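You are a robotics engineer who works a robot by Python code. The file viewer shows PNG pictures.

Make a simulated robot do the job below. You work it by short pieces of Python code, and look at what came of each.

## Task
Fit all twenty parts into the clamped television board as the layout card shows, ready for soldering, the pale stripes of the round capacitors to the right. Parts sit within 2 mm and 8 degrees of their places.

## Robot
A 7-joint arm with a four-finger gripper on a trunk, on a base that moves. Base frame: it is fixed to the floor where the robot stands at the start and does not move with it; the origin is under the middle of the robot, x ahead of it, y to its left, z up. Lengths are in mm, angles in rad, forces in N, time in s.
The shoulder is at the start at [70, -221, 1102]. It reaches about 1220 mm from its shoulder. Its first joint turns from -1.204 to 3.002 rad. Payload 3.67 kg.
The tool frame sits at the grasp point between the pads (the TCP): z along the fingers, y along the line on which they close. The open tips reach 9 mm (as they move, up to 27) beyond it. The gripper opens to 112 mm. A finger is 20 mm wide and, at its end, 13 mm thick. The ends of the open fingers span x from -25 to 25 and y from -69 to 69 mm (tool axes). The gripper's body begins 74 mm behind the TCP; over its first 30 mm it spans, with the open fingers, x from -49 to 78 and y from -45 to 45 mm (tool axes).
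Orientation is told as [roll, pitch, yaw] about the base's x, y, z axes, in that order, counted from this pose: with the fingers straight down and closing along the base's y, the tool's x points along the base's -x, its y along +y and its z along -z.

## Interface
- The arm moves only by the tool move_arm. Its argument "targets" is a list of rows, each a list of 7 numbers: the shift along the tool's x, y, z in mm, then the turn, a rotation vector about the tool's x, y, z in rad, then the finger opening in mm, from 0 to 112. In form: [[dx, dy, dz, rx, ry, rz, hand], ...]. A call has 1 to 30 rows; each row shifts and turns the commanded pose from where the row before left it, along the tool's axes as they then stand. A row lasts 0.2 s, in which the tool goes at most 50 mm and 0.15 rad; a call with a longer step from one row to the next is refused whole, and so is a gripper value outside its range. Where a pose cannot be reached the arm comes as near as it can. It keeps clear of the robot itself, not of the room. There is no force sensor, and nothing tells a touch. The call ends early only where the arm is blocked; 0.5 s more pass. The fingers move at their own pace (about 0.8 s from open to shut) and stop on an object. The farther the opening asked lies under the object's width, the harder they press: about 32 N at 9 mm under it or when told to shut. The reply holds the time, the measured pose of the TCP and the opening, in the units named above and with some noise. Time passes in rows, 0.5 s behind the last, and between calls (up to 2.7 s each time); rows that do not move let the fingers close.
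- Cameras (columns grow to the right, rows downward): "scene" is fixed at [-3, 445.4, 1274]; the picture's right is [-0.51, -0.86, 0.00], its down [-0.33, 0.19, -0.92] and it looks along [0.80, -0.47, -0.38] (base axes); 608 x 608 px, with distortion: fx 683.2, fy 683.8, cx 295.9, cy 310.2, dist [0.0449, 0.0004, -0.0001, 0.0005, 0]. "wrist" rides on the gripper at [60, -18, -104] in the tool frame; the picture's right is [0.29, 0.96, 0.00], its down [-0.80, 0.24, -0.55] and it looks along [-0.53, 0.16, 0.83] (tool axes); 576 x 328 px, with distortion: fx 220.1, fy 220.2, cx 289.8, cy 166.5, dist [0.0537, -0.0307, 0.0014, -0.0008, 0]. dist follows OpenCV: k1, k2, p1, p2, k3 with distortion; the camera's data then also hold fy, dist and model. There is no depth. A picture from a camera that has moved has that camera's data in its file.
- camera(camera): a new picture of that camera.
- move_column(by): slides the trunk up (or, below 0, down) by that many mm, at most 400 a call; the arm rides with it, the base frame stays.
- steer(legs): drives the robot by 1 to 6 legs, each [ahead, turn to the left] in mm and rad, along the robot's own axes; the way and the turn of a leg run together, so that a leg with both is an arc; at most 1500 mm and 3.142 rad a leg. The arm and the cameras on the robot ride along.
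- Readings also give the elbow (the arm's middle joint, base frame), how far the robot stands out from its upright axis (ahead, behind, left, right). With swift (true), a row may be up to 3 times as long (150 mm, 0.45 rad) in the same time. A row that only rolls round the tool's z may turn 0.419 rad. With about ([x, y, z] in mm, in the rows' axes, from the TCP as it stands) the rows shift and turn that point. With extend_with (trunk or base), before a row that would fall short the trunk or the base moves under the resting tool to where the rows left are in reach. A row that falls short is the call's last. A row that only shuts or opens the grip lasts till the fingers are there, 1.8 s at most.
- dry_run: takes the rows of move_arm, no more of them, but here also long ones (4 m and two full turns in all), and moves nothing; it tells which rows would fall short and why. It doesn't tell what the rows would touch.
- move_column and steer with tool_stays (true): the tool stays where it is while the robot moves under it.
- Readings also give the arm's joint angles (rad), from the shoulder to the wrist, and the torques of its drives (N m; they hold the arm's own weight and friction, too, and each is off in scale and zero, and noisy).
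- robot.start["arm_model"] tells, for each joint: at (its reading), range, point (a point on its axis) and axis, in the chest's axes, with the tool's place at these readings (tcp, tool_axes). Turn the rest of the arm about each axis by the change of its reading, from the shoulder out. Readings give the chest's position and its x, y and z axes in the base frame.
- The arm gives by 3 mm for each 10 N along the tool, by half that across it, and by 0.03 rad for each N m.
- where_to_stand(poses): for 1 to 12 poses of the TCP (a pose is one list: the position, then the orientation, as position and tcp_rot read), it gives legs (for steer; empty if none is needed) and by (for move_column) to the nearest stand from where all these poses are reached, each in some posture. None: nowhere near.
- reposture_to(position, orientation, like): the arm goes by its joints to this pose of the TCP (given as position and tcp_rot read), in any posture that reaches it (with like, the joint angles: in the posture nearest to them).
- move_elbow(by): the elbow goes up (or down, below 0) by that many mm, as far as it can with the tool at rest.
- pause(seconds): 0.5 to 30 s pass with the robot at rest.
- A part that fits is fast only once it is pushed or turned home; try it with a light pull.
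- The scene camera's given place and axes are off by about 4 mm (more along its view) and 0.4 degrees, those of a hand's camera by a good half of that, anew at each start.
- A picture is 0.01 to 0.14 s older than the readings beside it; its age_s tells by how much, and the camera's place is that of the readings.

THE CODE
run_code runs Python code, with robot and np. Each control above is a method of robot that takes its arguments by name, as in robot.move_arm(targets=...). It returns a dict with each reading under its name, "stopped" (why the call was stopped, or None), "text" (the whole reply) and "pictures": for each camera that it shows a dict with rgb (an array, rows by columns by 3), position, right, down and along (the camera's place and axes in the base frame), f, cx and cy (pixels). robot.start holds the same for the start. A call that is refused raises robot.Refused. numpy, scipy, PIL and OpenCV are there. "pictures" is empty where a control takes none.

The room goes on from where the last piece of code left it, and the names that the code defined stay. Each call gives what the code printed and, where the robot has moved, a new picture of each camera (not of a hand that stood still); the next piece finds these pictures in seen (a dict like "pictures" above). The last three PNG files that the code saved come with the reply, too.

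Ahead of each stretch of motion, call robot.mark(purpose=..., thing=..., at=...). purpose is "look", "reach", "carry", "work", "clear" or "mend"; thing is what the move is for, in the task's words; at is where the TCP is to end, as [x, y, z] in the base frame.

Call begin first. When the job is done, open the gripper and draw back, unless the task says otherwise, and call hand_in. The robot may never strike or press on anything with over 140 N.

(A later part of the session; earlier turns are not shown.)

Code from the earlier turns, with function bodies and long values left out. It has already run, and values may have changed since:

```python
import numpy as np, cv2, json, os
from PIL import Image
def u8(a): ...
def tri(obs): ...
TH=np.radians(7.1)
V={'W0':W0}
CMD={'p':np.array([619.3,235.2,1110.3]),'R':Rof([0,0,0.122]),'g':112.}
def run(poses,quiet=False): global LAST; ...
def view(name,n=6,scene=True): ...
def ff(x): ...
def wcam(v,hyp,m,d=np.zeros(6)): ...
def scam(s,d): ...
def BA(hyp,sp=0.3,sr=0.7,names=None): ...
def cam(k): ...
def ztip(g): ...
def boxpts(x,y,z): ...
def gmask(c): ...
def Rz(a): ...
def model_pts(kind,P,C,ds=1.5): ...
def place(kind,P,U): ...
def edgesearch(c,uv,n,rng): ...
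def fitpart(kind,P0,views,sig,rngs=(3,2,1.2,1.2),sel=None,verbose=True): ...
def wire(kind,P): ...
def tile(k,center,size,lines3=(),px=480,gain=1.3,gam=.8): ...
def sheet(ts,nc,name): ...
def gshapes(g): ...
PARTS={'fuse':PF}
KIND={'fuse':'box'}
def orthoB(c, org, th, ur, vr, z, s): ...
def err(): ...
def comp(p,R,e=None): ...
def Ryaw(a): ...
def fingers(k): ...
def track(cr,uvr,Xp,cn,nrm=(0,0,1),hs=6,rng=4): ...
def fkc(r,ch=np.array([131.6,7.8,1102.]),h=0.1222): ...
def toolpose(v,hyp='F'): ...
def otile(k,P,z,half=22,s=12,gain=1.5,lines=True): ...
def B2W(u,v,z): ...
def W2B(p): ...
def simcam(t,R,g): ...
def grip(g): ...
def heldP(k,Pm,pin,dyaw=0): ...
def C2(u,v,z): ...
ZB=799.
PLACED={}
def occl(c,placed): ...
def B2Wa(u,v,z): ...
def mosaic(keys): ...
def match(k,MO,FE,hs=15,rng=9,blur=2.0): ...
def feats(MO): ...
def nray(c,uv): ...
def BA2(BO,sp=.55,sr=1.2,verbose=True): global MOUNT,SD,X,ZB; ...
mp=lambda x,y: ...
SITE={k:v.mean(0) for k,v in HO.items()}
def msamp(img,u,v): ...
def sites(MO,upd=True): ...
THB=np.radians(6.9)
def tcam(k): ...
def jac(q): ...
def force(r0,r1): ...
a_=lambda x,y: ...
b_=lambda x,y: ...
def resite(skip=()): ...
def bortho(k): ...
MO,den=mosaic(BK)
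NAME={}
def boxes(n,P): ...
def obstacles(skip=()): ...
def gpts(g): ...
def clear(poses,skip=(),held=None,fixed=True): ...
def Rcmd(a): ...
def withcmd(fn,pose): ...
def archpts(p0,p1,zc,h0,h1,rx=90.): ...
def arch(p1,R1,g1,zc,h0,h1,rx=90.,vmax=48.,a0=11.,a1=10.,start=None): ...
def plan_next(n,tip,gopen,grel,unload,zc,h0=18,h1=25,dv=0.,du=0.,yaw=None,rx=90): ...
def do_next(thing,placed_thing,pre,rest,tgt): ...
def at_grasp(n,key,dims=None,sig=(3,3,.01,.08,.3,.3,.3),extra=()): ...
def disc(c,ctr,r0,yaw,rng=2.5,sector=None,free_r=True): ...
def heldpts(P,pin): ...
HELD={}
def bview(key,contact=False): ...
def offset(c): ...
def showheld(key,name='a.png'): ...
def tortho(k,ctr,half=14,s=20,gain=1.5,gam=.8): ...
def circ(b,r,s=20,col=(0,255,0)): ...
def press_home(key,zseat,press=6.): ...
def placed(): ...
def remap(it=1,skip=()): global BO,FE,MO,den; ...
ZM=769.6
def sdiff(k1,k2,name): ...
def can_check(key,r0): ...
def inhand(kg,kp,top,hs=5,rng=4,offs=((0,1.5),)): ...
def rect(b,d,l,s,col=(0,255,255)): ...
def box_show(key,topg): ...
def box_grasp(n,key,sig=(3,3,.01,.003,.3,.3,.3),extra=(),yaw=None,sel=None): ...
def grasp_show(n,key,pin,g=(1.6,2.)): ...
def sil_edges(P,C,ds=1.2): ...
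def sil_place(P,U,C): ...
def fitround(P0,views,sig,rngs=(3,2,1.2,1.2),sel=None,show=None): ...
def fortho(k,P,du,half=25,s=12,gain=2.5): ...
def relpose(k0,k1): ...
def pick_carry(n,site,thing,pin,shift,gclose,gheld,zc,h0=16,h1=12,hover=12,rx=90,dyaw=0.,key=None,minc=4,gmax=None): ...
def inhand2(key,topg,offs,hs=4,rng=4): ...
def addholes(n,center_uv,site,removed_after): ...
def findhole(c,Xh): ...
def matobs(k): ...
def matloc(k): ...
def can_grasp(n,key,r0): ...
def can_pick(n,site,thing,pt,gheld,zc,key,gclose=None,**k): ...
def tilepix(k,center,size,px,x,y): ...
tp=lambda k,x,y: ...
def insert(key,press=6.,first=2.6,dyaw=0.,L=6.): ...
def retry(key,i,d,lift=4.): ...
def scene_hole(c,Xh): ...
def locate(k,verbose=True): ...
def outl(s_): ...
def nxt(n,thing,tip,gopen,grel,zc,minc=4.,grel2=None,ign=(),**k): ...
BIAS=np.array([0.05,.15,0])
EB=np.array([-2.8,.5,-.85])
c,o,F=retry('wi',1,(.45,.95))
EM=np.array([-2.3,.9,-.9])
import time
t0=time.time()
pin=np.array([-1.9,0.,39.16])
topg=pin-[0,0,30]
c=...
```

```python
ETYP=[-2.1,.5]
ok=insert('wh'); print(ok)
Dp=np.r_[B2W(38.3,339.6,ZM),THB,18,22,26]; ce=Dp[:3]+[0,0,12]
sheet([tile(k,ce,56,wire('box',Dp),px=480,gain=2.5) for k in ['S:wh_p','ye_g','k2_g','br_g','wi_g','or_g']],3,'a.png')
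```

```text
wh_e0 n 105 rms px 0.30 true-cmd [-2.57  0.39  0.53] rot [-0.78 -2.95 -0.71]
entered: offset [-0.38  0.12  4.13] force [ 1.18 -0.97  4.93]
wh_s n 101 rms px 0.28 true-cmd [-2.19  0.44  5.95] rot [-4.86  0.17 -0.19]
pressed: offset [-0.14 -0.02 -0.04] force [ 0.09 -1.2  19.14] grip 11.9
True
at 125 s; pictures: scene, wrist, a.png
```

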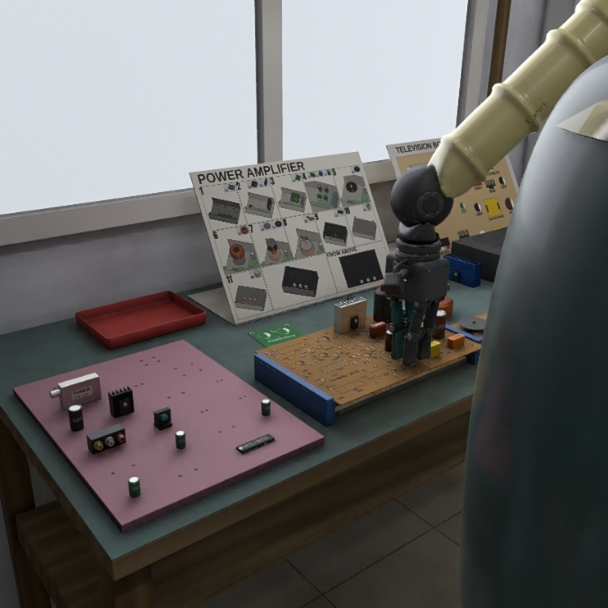

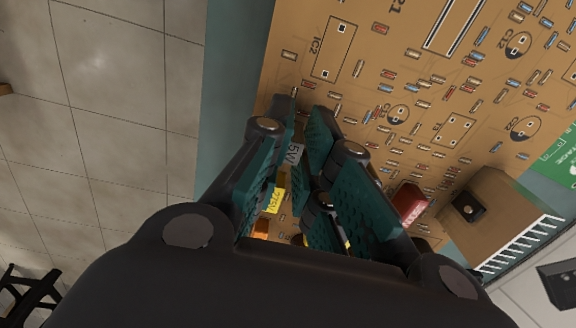

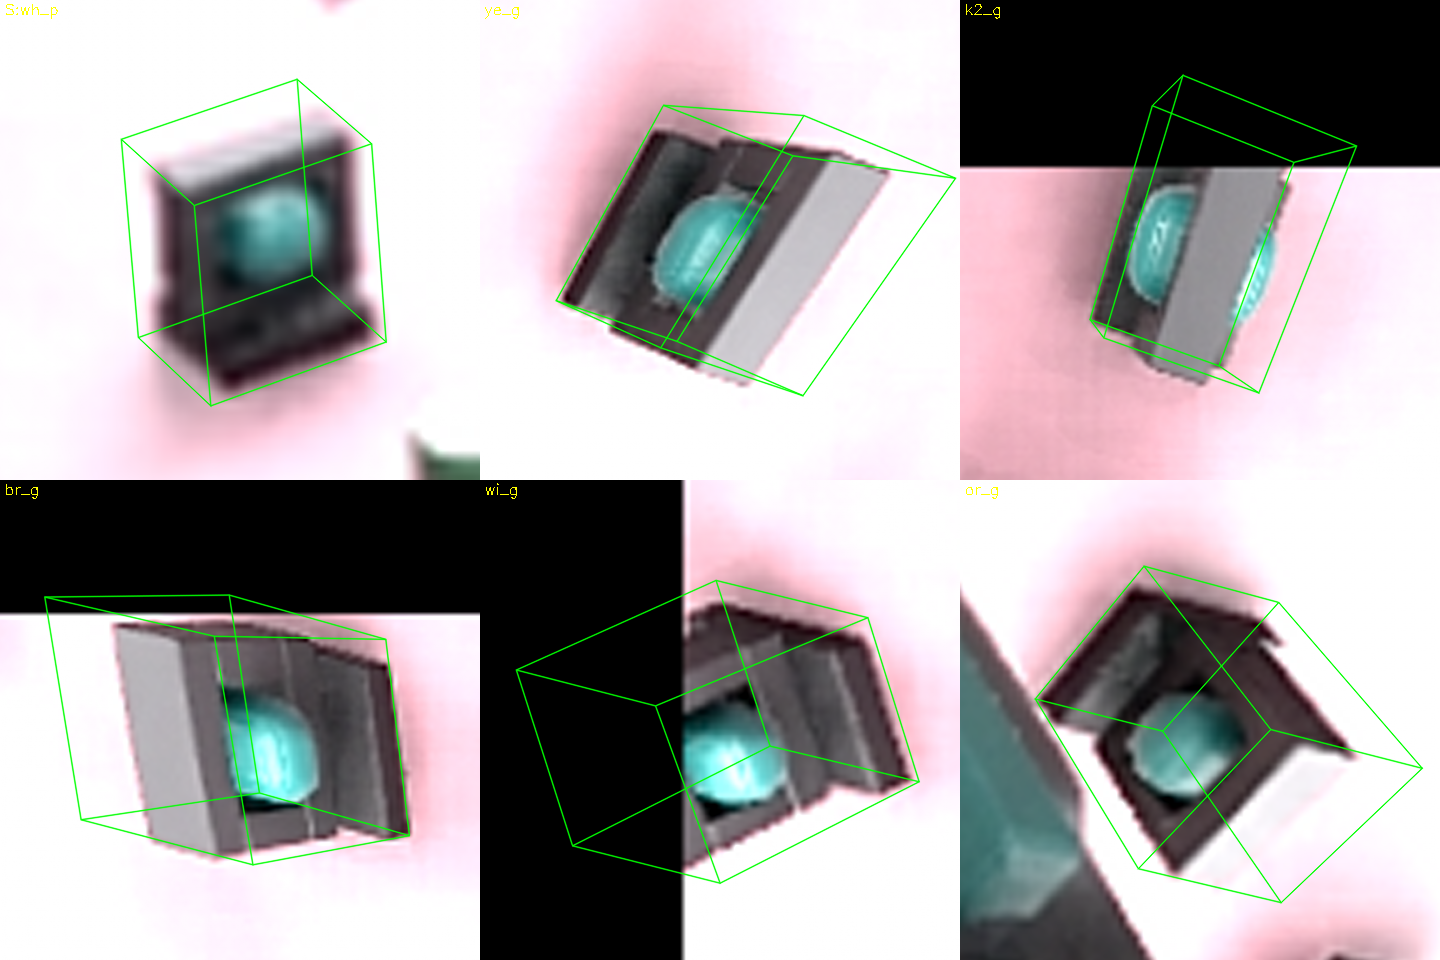

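```python
placed()
def pt_(k,x,y): return (cam(k),tilepix(k,ce,56,480,x,y))
cs4=[tri(o)[0] for o in ([pt_('ye_g',356,153),pt_('br_g',113,144),pt_('or_g',342,265)],[pt_('ye_g',411,172),pt_('br_g',178,158),pt_('or_g',396,278)])]
print([W2B(q) for q in cs4])
PARTS['driver']=np.r_[B2W(38.2,338.9,ZM),THB,18,22,25]
if nxt('driver','teal driver transformer',7,31,22,880,h0=24,h1=20,dv=.9):
    view('dr_g'); c=matloc('dr_g'); pin=c['Rt'].T@(PARTS['driver'][:3]-c['t']); print(pin,c['t']-CMD['p']); grasp_show('driver','dr_g',pin,g=(2.,3))
```

```text
[array([ 35.46, 348.96, 794.19]), array([ 42.05, 349.07, 794.01])]
14 rows; clearances {'white': 4.1, 'driver': 5.6, 'mat': 6.7, 'trafo': 12.9, 'yellow': 13.0, 'board': 13.4}
released, opening 21.7
t 128.5 rows 14 pos [787.4, 183.9, 804.9] err [-0.81 -0.12  0.93] rot err mrad [ 0.25 -0.22  2.87] grip 30.1 stopped None
matloc ['green2'] [-0.71 -0.81  0.48 -0.03  0.13  0.13]
[ 0.37  0.19 34.5 ] [-2.32 -0.28  0.13]
at 129 s; pictures: scene, wrist, a.png
```

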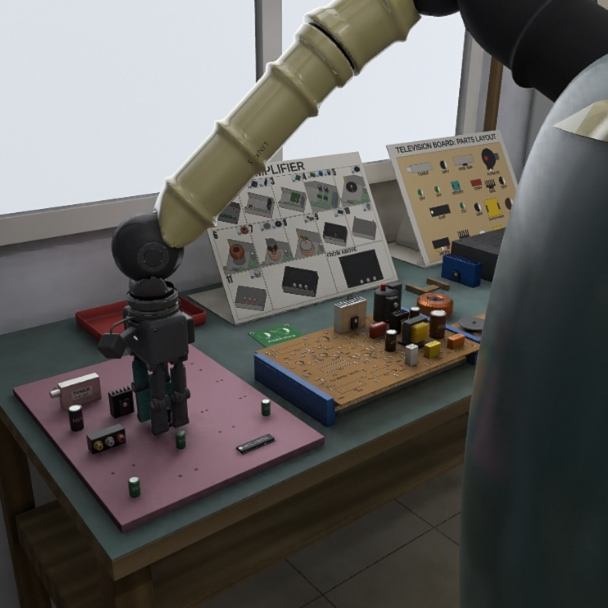

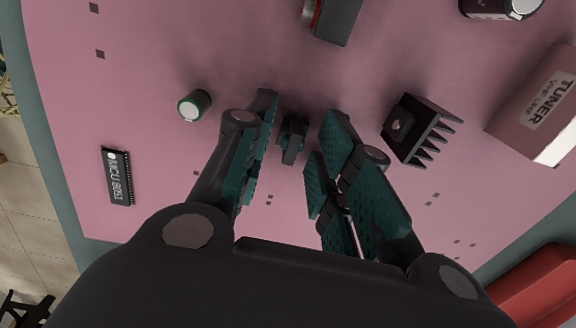

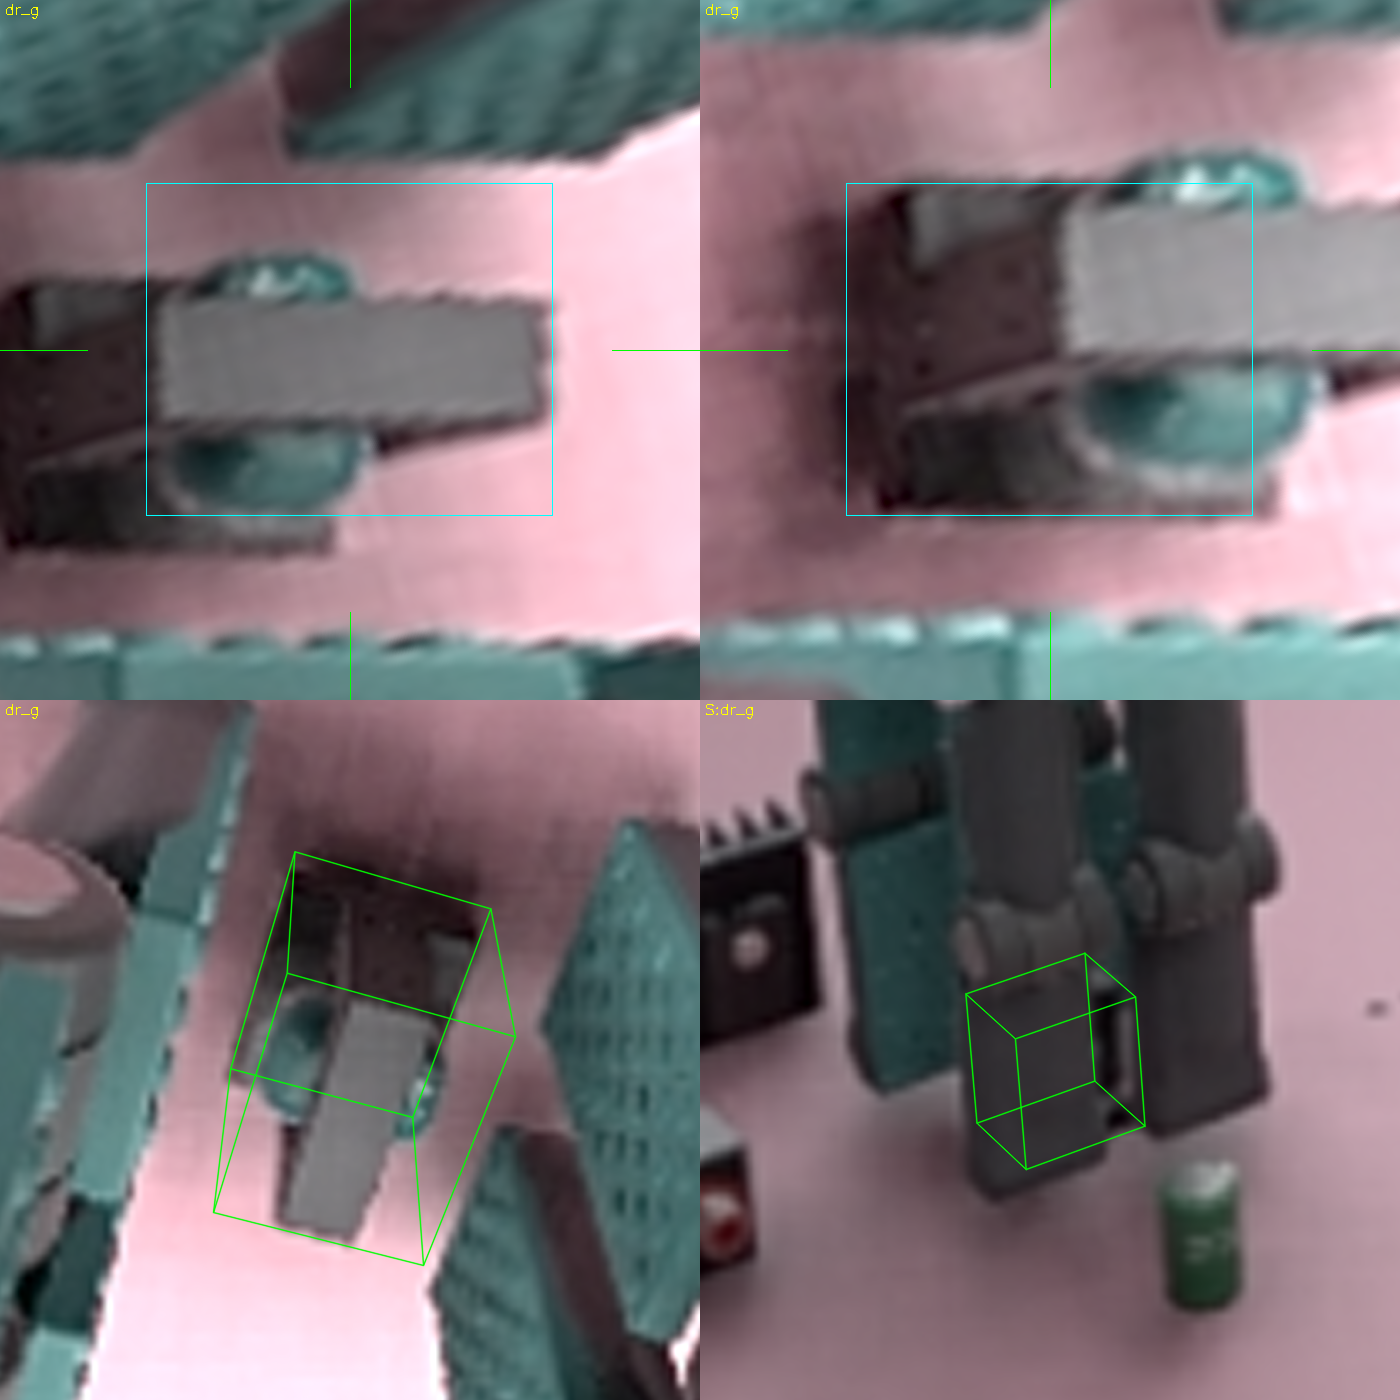

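```python
PARTS['driver'][6]=24.5; pin=np.array([-.1,-.27,34.5]); topg=pin-[0,0,24.5]; cg=cam('dr_g'); Xb=cg['t']+cg['Rt']@pin
p1=CMD['p']+CMD['R']@[.8,-.5,0]; robot.mark(purpose='reach',thing='teal driver transformer',at=(p1+EM).tolist())
run([(p1,CMD['R'],CMD['g']),(p1,CMD['R'],0.)]); view('dr_c'); c1=relpose('dr_g','dr_c'); pin1=c1['Rt'].T@(Xb-c1['t']); print(pin1)
grasp_show('driver','dr_c',pin1,g=(3.,3.5))
```

```text
t 129.2 rows 2 pos [785.8, 184.0, 806.0] err [-1.82 -0.75  2.04] rot err mrad [ 0.25 -0.22  2.87] grip 16.2 stopped None
moved [-0.98  0.26  0.1   0.22 -1.63  0.57] n 82
[-0.47  0.61 34.6 ]
at 129 s; pictures: scene, wrist, a.png
```

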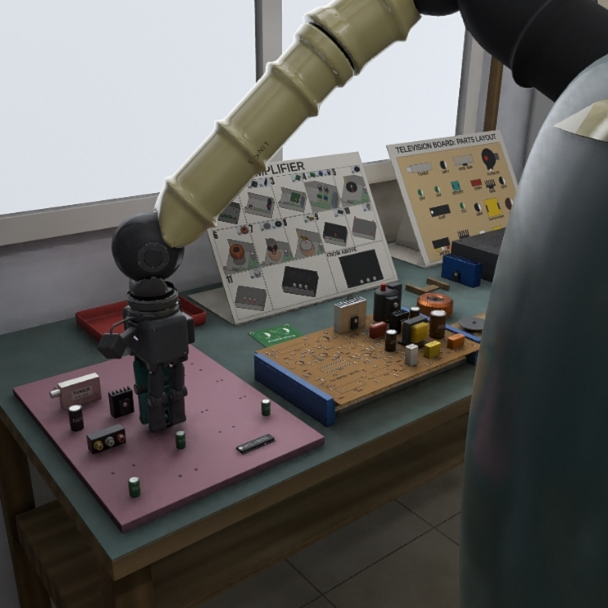

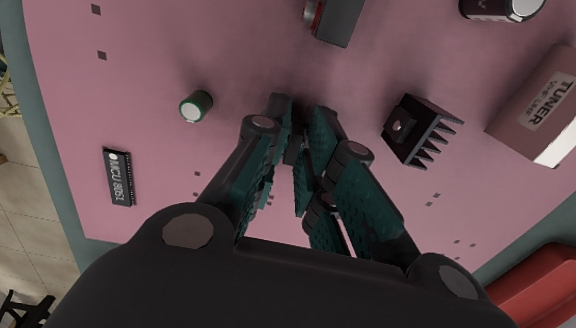

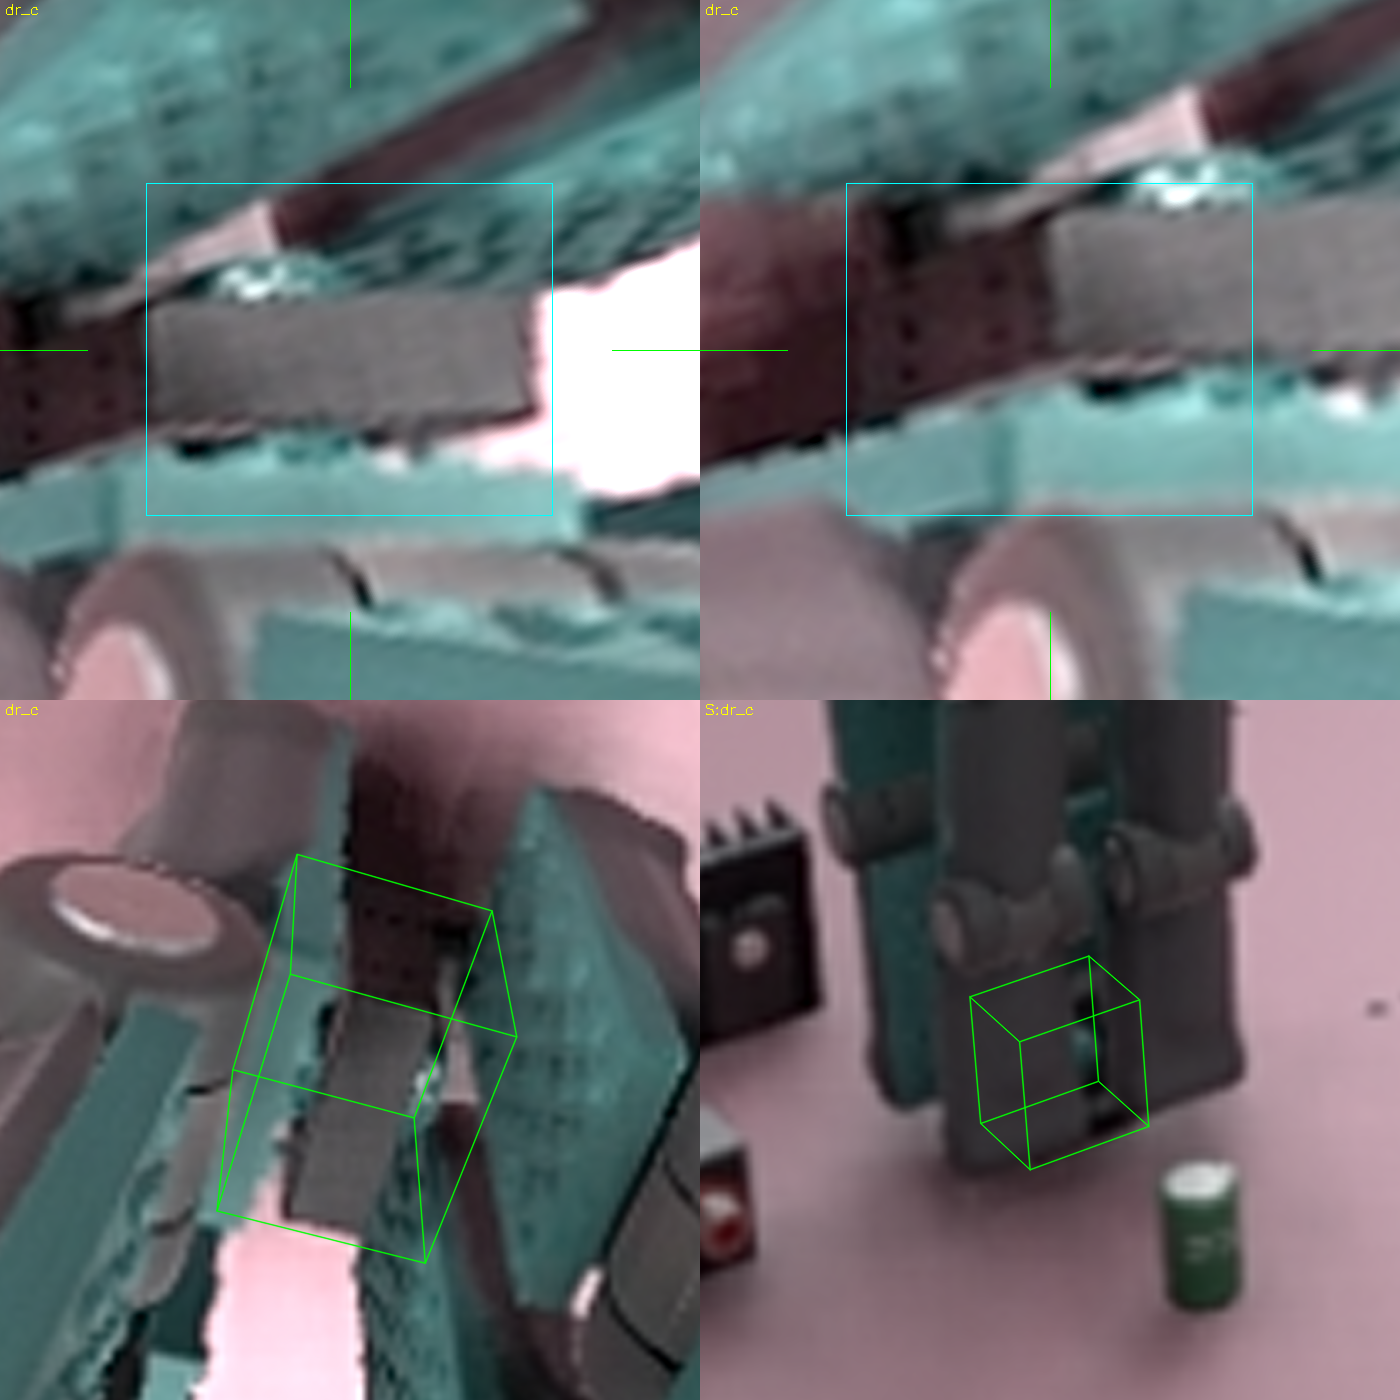

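```python
def carry_only(n,site,thing,pin1,gheld,zc,h0=16,h1=12,hover=12,rx=90,minc=4):
    P=PARTS[n]; tgt=B2W(*SITE[site],ZB+hover)+Rz(TH)@BIAS-Ryaw(THB)@pin1; rest=arch(tgt-EB,Rcmd(THB),CMD['g'],zc,h0,h1,rx=rx,a0=9)
    cl=withcmd(lambda:clear(rest[1:],skip=(n,),held=(gheld,np.vstack(heldpts(P,pin1)))),rest[0]); print(len(rest),'rows; clearances',cl)
    if any(d<minc for m,d in cl.items() if m not in('mat','board')) or cl.get('board',9)<1.5: print('TOO CLOSE, not moving'); return False
    HELD.update(n=n,site=site,thing=thing,P=P,pin=np.array(pin1,float),kind=KIND[n])
    robot.mark(purpose='carry',thing=thing,at=(tgt-[0,0,hover]).tolist()); run(rest); NAME[site]=n; PARTS.pop(n); KIND[site]=KIND[n]; return True
EB=np.array([-2.6,.35,-.85])
if carry_only('driver','driver','teal driver transformer',np.array([-.3,.2,34.6]),16.2,868,h0=24,h1=14):
    c=bview('dr_p'); box_show('dr',topg)
    sheet([tortho('dr_g',topg,half=15,s=20,gain=2.5),tortho('dr_c',HELD['pin']-[0,0,24.5],half=15,s=20,gain=4),tortho('dr_p',HELD['pin']-[0,0,24.5],half=15,s=20,gain=4),tortho('dr_p',HELD['pin'],half=15,s=20,gain=2.5)],2,'b.png')
```

```text
13 rows; clearances {'mat': -0.1, 'board': 3.7, 'wide': 14.2}
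t 132.2 rows 13 pos [821.4, -150.8, 845.0] err [-2.98 -1.66  0.06] rot err mrad [ 0.25 -0.22  2.87] grip 16.2 stopped None
dr_p n 77 rms px 0.25 true-cmd [-3.81 -0.09 -0.57] rot [-2.43 -0.31 -0.93]
offset [-1.2  -0.23 12.28]
at 132 s; pictures: scene, wrist, a.png, b.png
```

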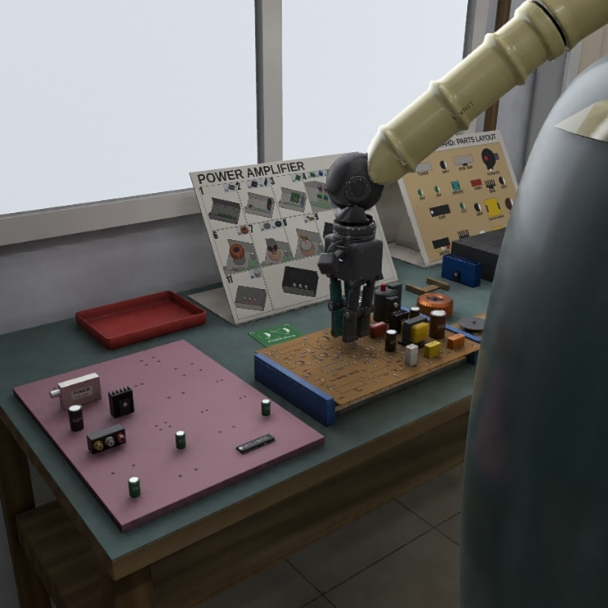

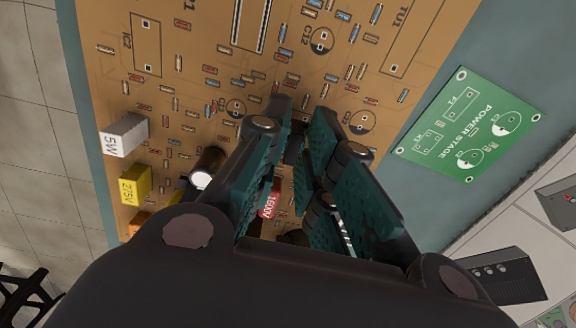

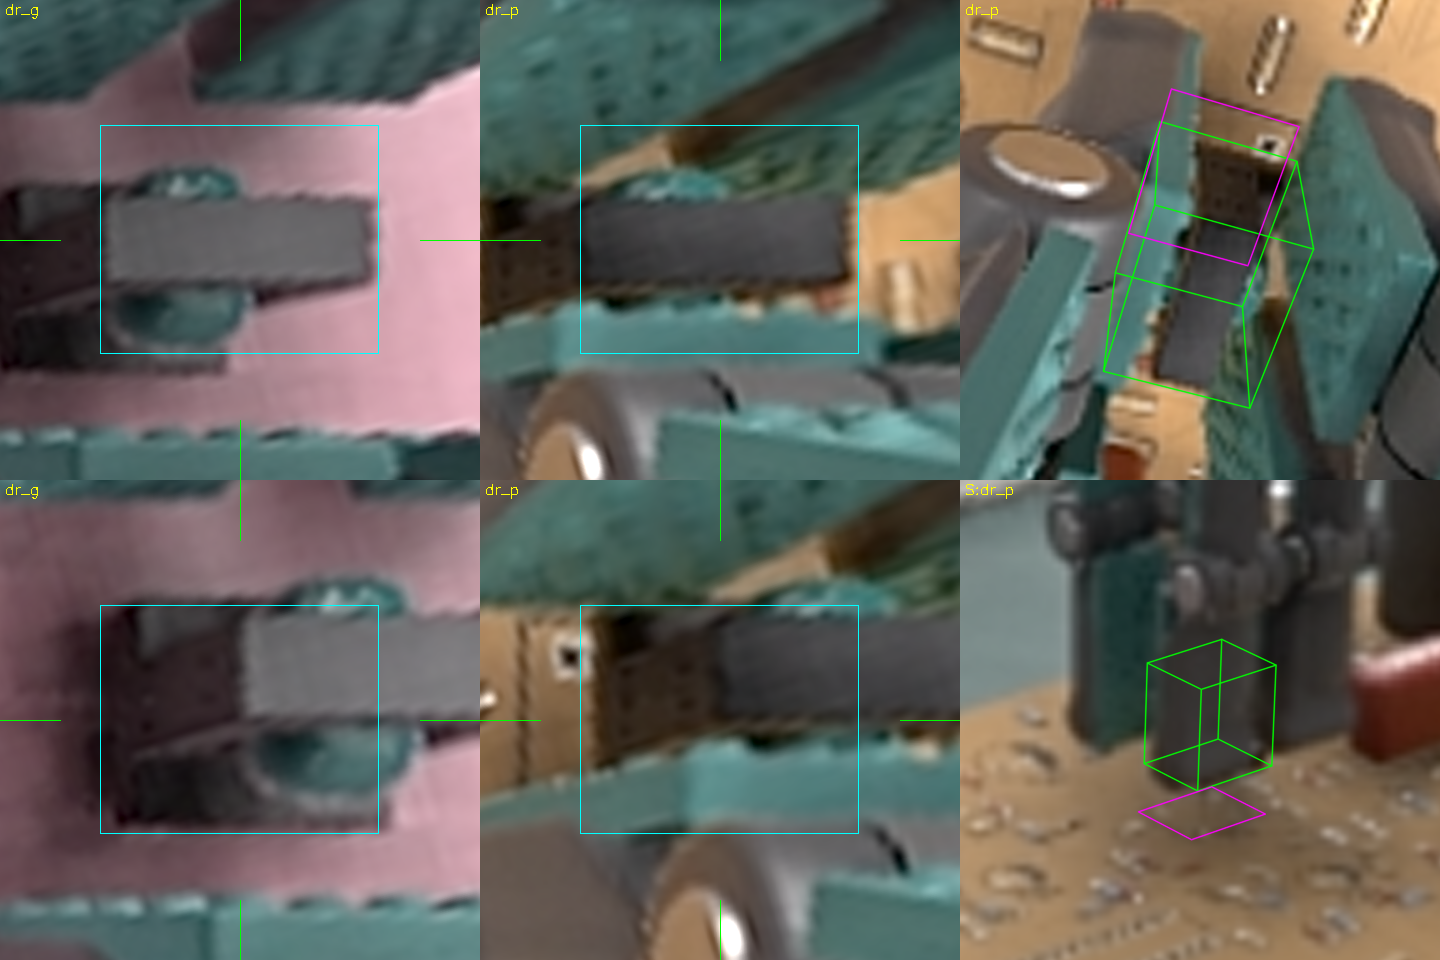

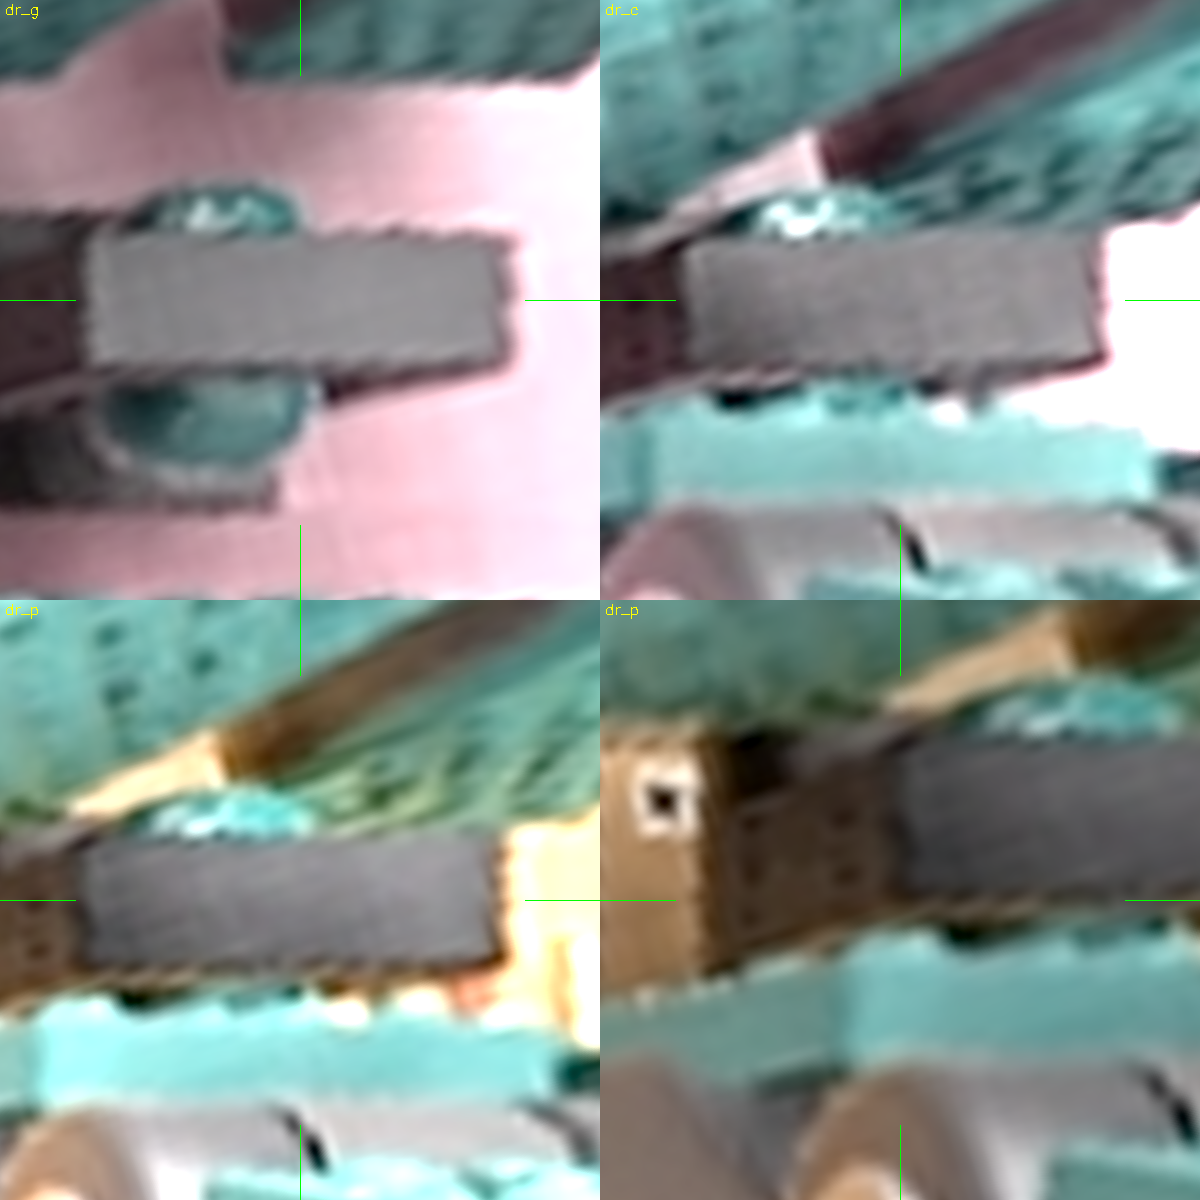

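```python
HELD['pin'][:2]=[-.15,.22]; ETYP=[-2.1,.25]
ok=insert('dr',first=2.2); print(ok)
```

```text
dr_e0 n 78 rms px 0.28 true-cmd [-2.48  0.21  1.96] rot [-2.06 -3.26 -4.48]
entered: offset [0.23 0.13 5.16] force [ 1.58 -1.39  6.17]
dr_s n 79 rms px 0.27 true-cmd [-2.37  0.16  6.37] rot [-0.77 -2.29 -3.49]
pressed: offset [0.31 0.11 0.37] force [-2.5  -2.5  18.96] grip 16.2
True
at 134 s; pictures: scene, wrist
```

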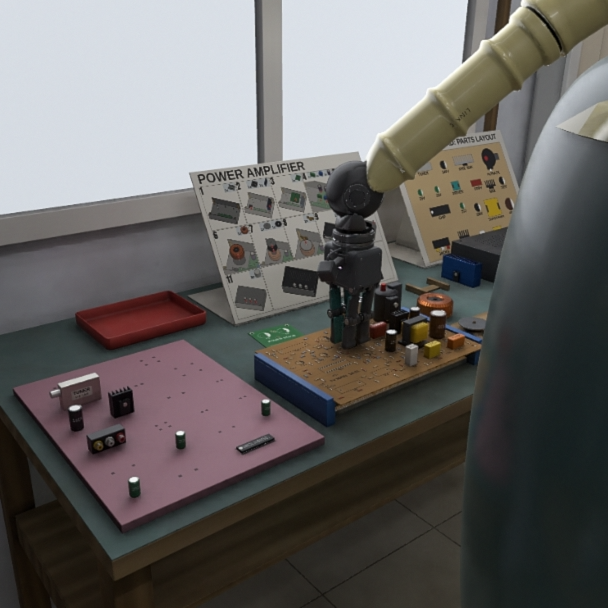

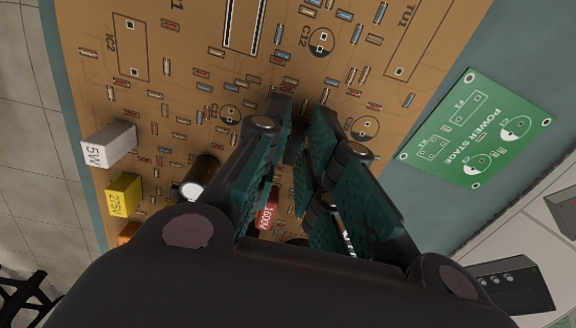

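```python
placed()
addholes('blk2',W2B([794.7,119.1,0]),'C21','k2_p'); addholes('fly',(229.9,263.3),'fly','fl_p'); addholes('white',W2B([802.2,55.1,0]),'white','wh_p'); addholes('driver',(38.3,338.6),'driver','dr_p')
for n in ('green1','green2','green3'): PARTS[n][6]=20.8
if nxt('green3','green 25V capacitor',6,25,26,868,h0=22,h1=20,dv=.9): pt=can_grasp('green3','g3_g',4.9)
```

```text
11 rows; clearances {'driver': 2.9, 'green3': 5.1, 'mat': 5.7, 'wide': 7.2, 'board': 9.5}
released, opening 25.5
t 137.2 rows 11 pos [742.9, 48.1, 804.0] err [-1.86  0.61  0.83] rot err mrad [-0.74 -0.34 -1.13] grip 25.5 stopped None
matloc ['h_trafo1', 'h_trafo2', 'h_trafo3', 'h_blk30', 'h_blk31', 'h_yellow1'] [-0.47 -0.12 -0.21  0.12 -0.04  1.25]
lid r 4.90 stripe -0.8 err 0.05 vs map [-0.37 -0.34] top in tool [-1.14 -0.33 11.95] true-cmd [-2.39  0.88 -0.82]
at 137 s; pictures: scene, wrist, a.png
```

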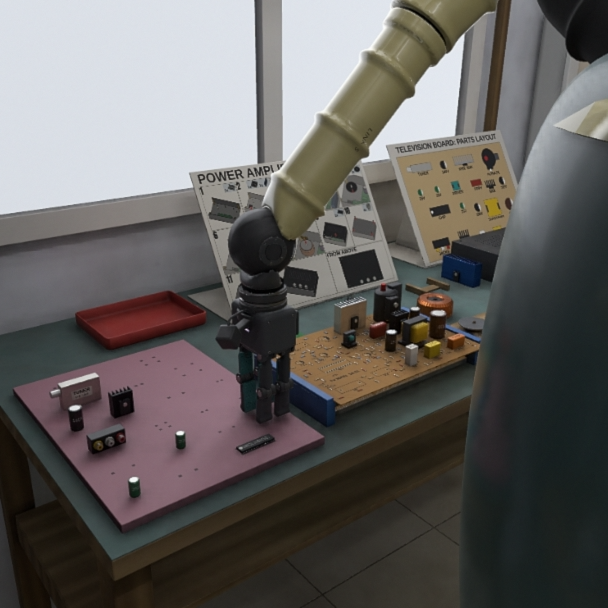

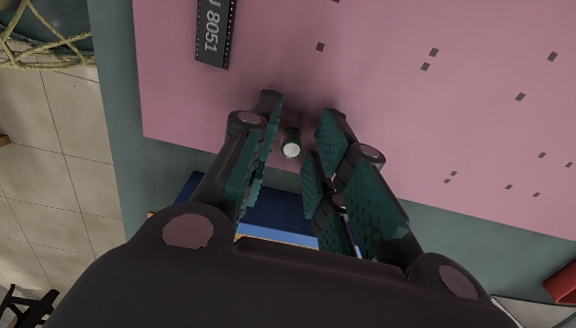

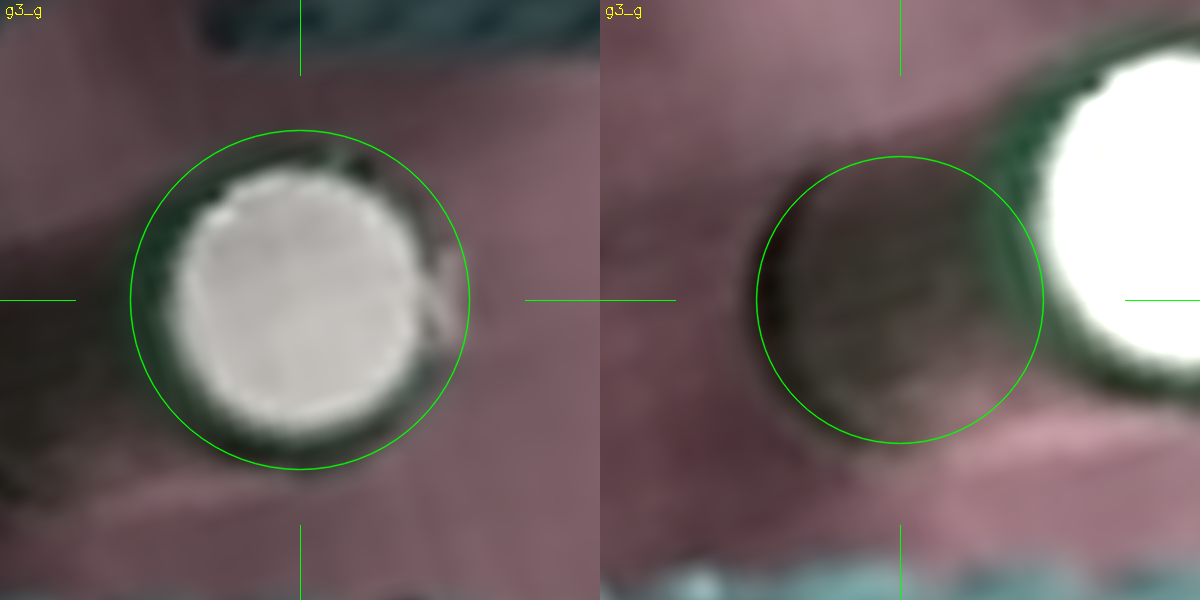

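```python
EB=np.array([-2.9,.2,-.8])
ok=can_pick('green3','C13','green 25V capacitor',pt,8,866,'g3',gclose=0,h0=26,h1=14)
if ok: can_check('g3',4.9)
```

```text
11 rows; clearances {'mat': -0.2, 'board': 3.7, 'C21': 9.1, 'driver': 14.6}
closed 6.9
moved [-0.01 -0.23  0.17 -0.04 -0.45  0.13] n 40
pin after closing [-0.91 -0.31 32.92]
t 140.6 rows 11 pos [780.5, -155.0, 842.1] err [-2.87 -1.56 -1.12] rot err mrad [-0.74 -0.34 -1.13] grip 6.9 stopped None
g3_p n 77 rms px 0.22 true-cmd [-2.89 -1.23 -0.81] rot [-2.06 -1.77 -3.69]
in hand [-0.61  0.46 12.12] r 4.66 stripe 21.6 err 0.04
offset [ 0.7  -1.05 12.  ]
at 141 s; pictures: scene, wrist, a.png
```

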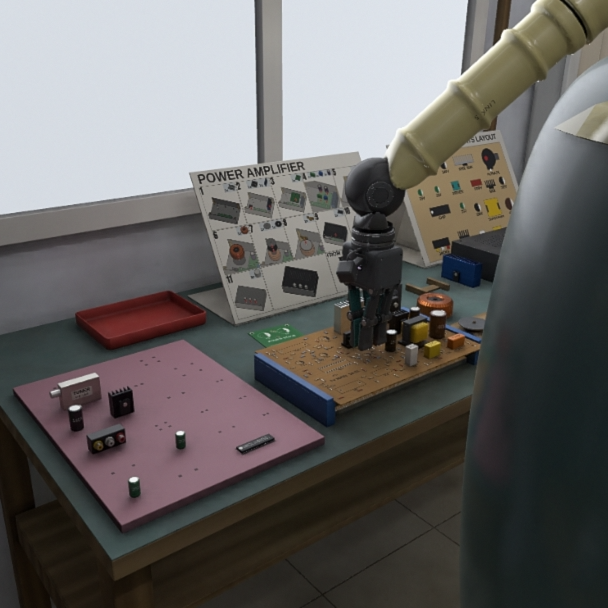

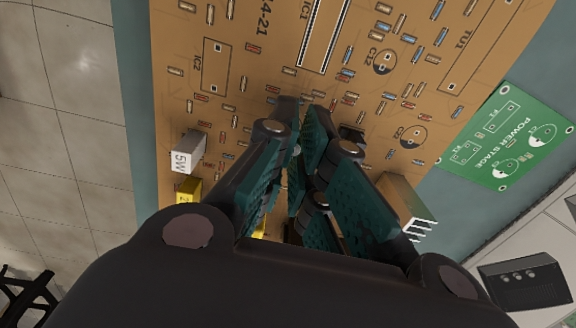

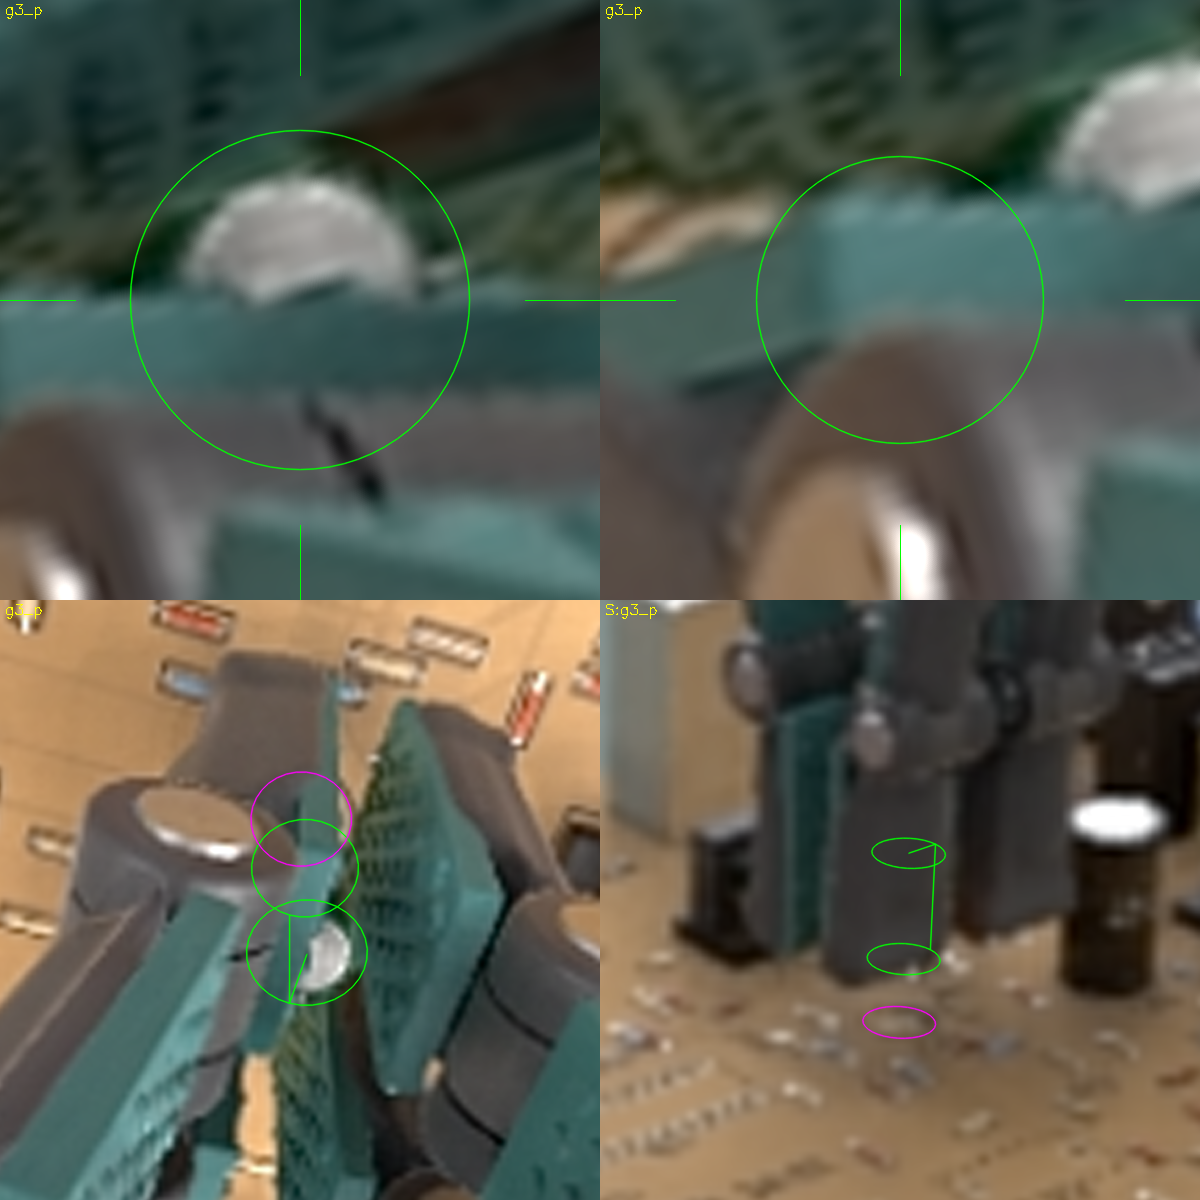

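```python
print(disc(tcam('g3_p'),[-.7,.2,12.12],4.88,-np.pi/2,sector=lambda a:(a>105)&(a<245),free_r=False))
HELD['pin'][:2]=[-.68,.22]; ETYP=[-2.1,-.05]
ok=insert('g3'); print(ok)
if ok:
    placed()
    if nxt('sink1','black heat sink',28.6,30,20,872,h0=20,h1=18):
        view('s1_g'); c=matloc('s1_g'); pin=c['Rt'].T@(PARTS['sink1'][:3]-c['t']); print(pin,c['t']-CMD['p']); grasp_show('sink1','s1_g',pin,g=(2.5,2.5))
```

```text
(array([-0.67,  0.2 , 12.12]), np.float64(4.8788905701517775), np.float64(21.101839603373822), np.float64(0.04897875362147186))
g3_e0 n 77 rms px 0.22 true-cmd [-2.06 -0.49  0.49] rot [-2.33 -4.47 -2.72]
entered: offset [ 0.19 -0.2   4.09] force [ 1.39 -0.79  3.98]
g3_s n 77 rms px 0.25 true-cmd [-2.01 -0.26  5.73] rot [-0.75 -3.13 -2.55]
pressed: offset [ 0.22  0.08 -0.28] force [-0.52 -1.48 14.73] grip 6.9
True
14 rows; clearances {'C13': 2.6, 'sink1': 3.4, 'board': 7.0, 'driver': 9.1, 'C21': 9.4}
released, opening 20.0
t 146.1 rows 14 pos [847.7, 219.6, 826.9] err [-1.8 -0.9  1.3] rot err mrad [-0.62 -1.34 -2.13] grip 29.3 stopped None
matloc ['h_yellow0', 'h_yellow1', 'h_sink21', 'green2', 'h_fuse1'] [-0.14  0.32  0.37  0.67  0.48  0.61]
[ 0.61 -0.23 56.75] [-2.12  0.49  0.75]
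at 146 s; pictures: scene, wrist, a.png
```

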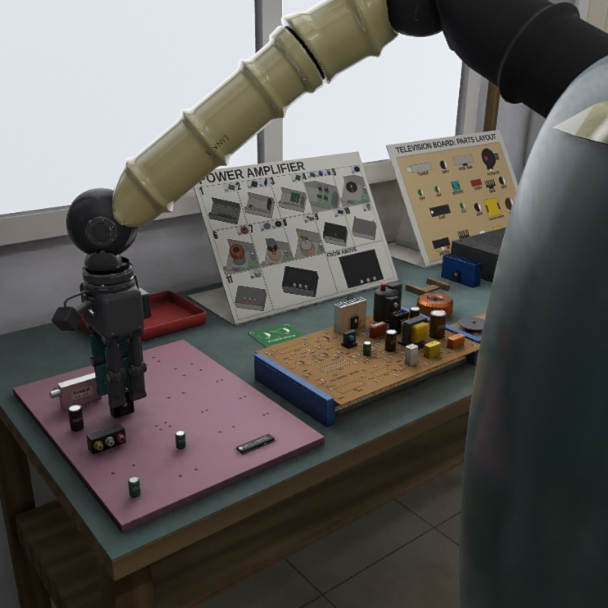

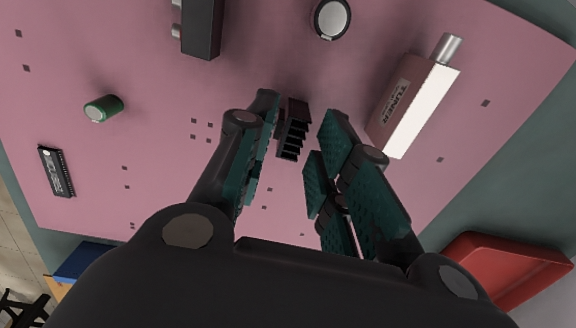

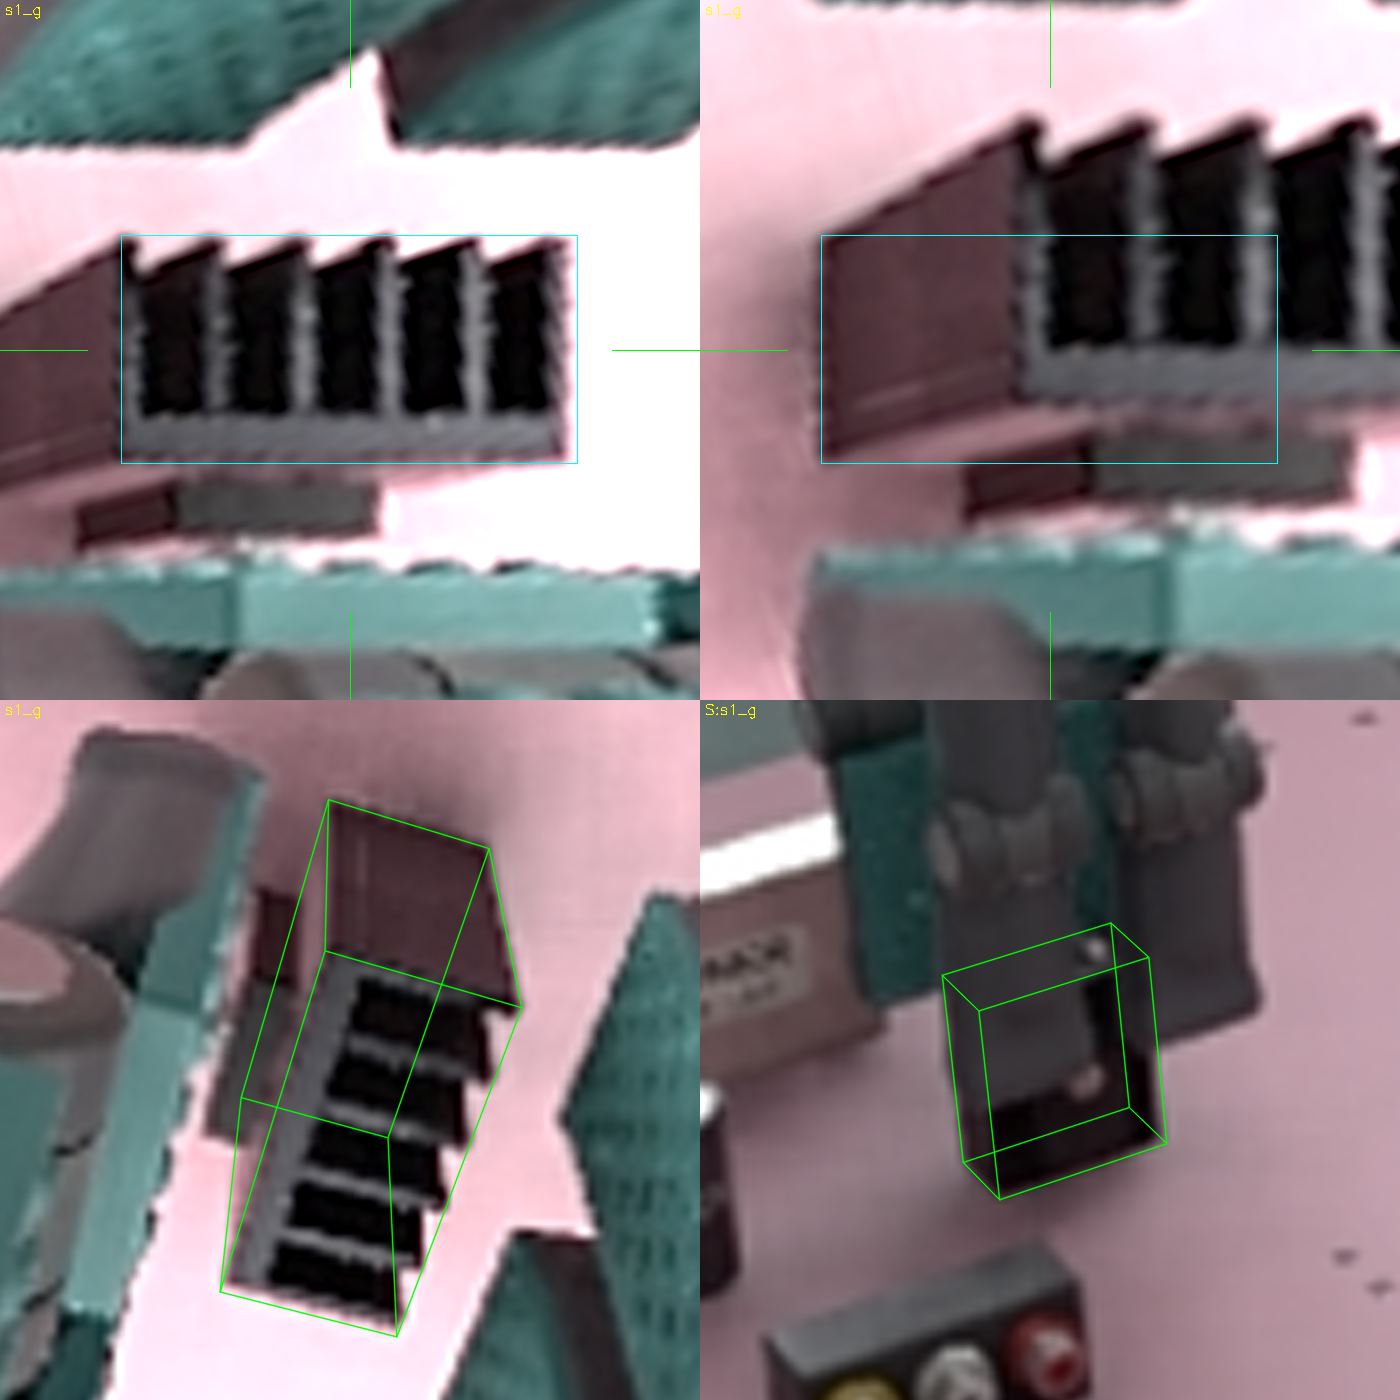

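```python
pin=np.array([.8,-.2,56.9]); topg=pin-[0,0,36]; EB=np.array([-2.7,-.1,-.8])
if pick_carry('sink1','IC2','black heat sink',pin,(0,-.3,2.),4,15,895,h0=24,h1=16,key='s1'):
    c=bview('s1_p'); print(inhand2('s1',topg,((-8,4.5),(0,4.5),(8,4.5)))); box_show('s1',topg)
```

```text
15 rows; clearances {'mat': -1.6, 'board': 3.7}
closed 15.4
moved [-0.66  0.3  -1.8  -0.18 -0.02  0.25] n 56
pin after closing [ 0.43  0.42 55.1 ]
t 150.1 rows 15 pos [723.2, -139.3, 865.7] err [-1.22  0.24  0.3 ] rot err mrad [ 1.36 -1.1  -2.13] grip 15.4 stopped None
s1_p n 95 rms px 0.23 true-cmd [-1.53  0.16 -0.59] rot [-2.82 -0.43 -4.09]
  centre [0.46 0.59] q 0.62
  centre [ 0.34 -0.11] q 0.92
  centre [-0.3   0.05] q 0.92
[0.34 0.05]
offset [ 1.25  0.1  12.21]
at 150 s; pictures: scene, wrist, a.png
```

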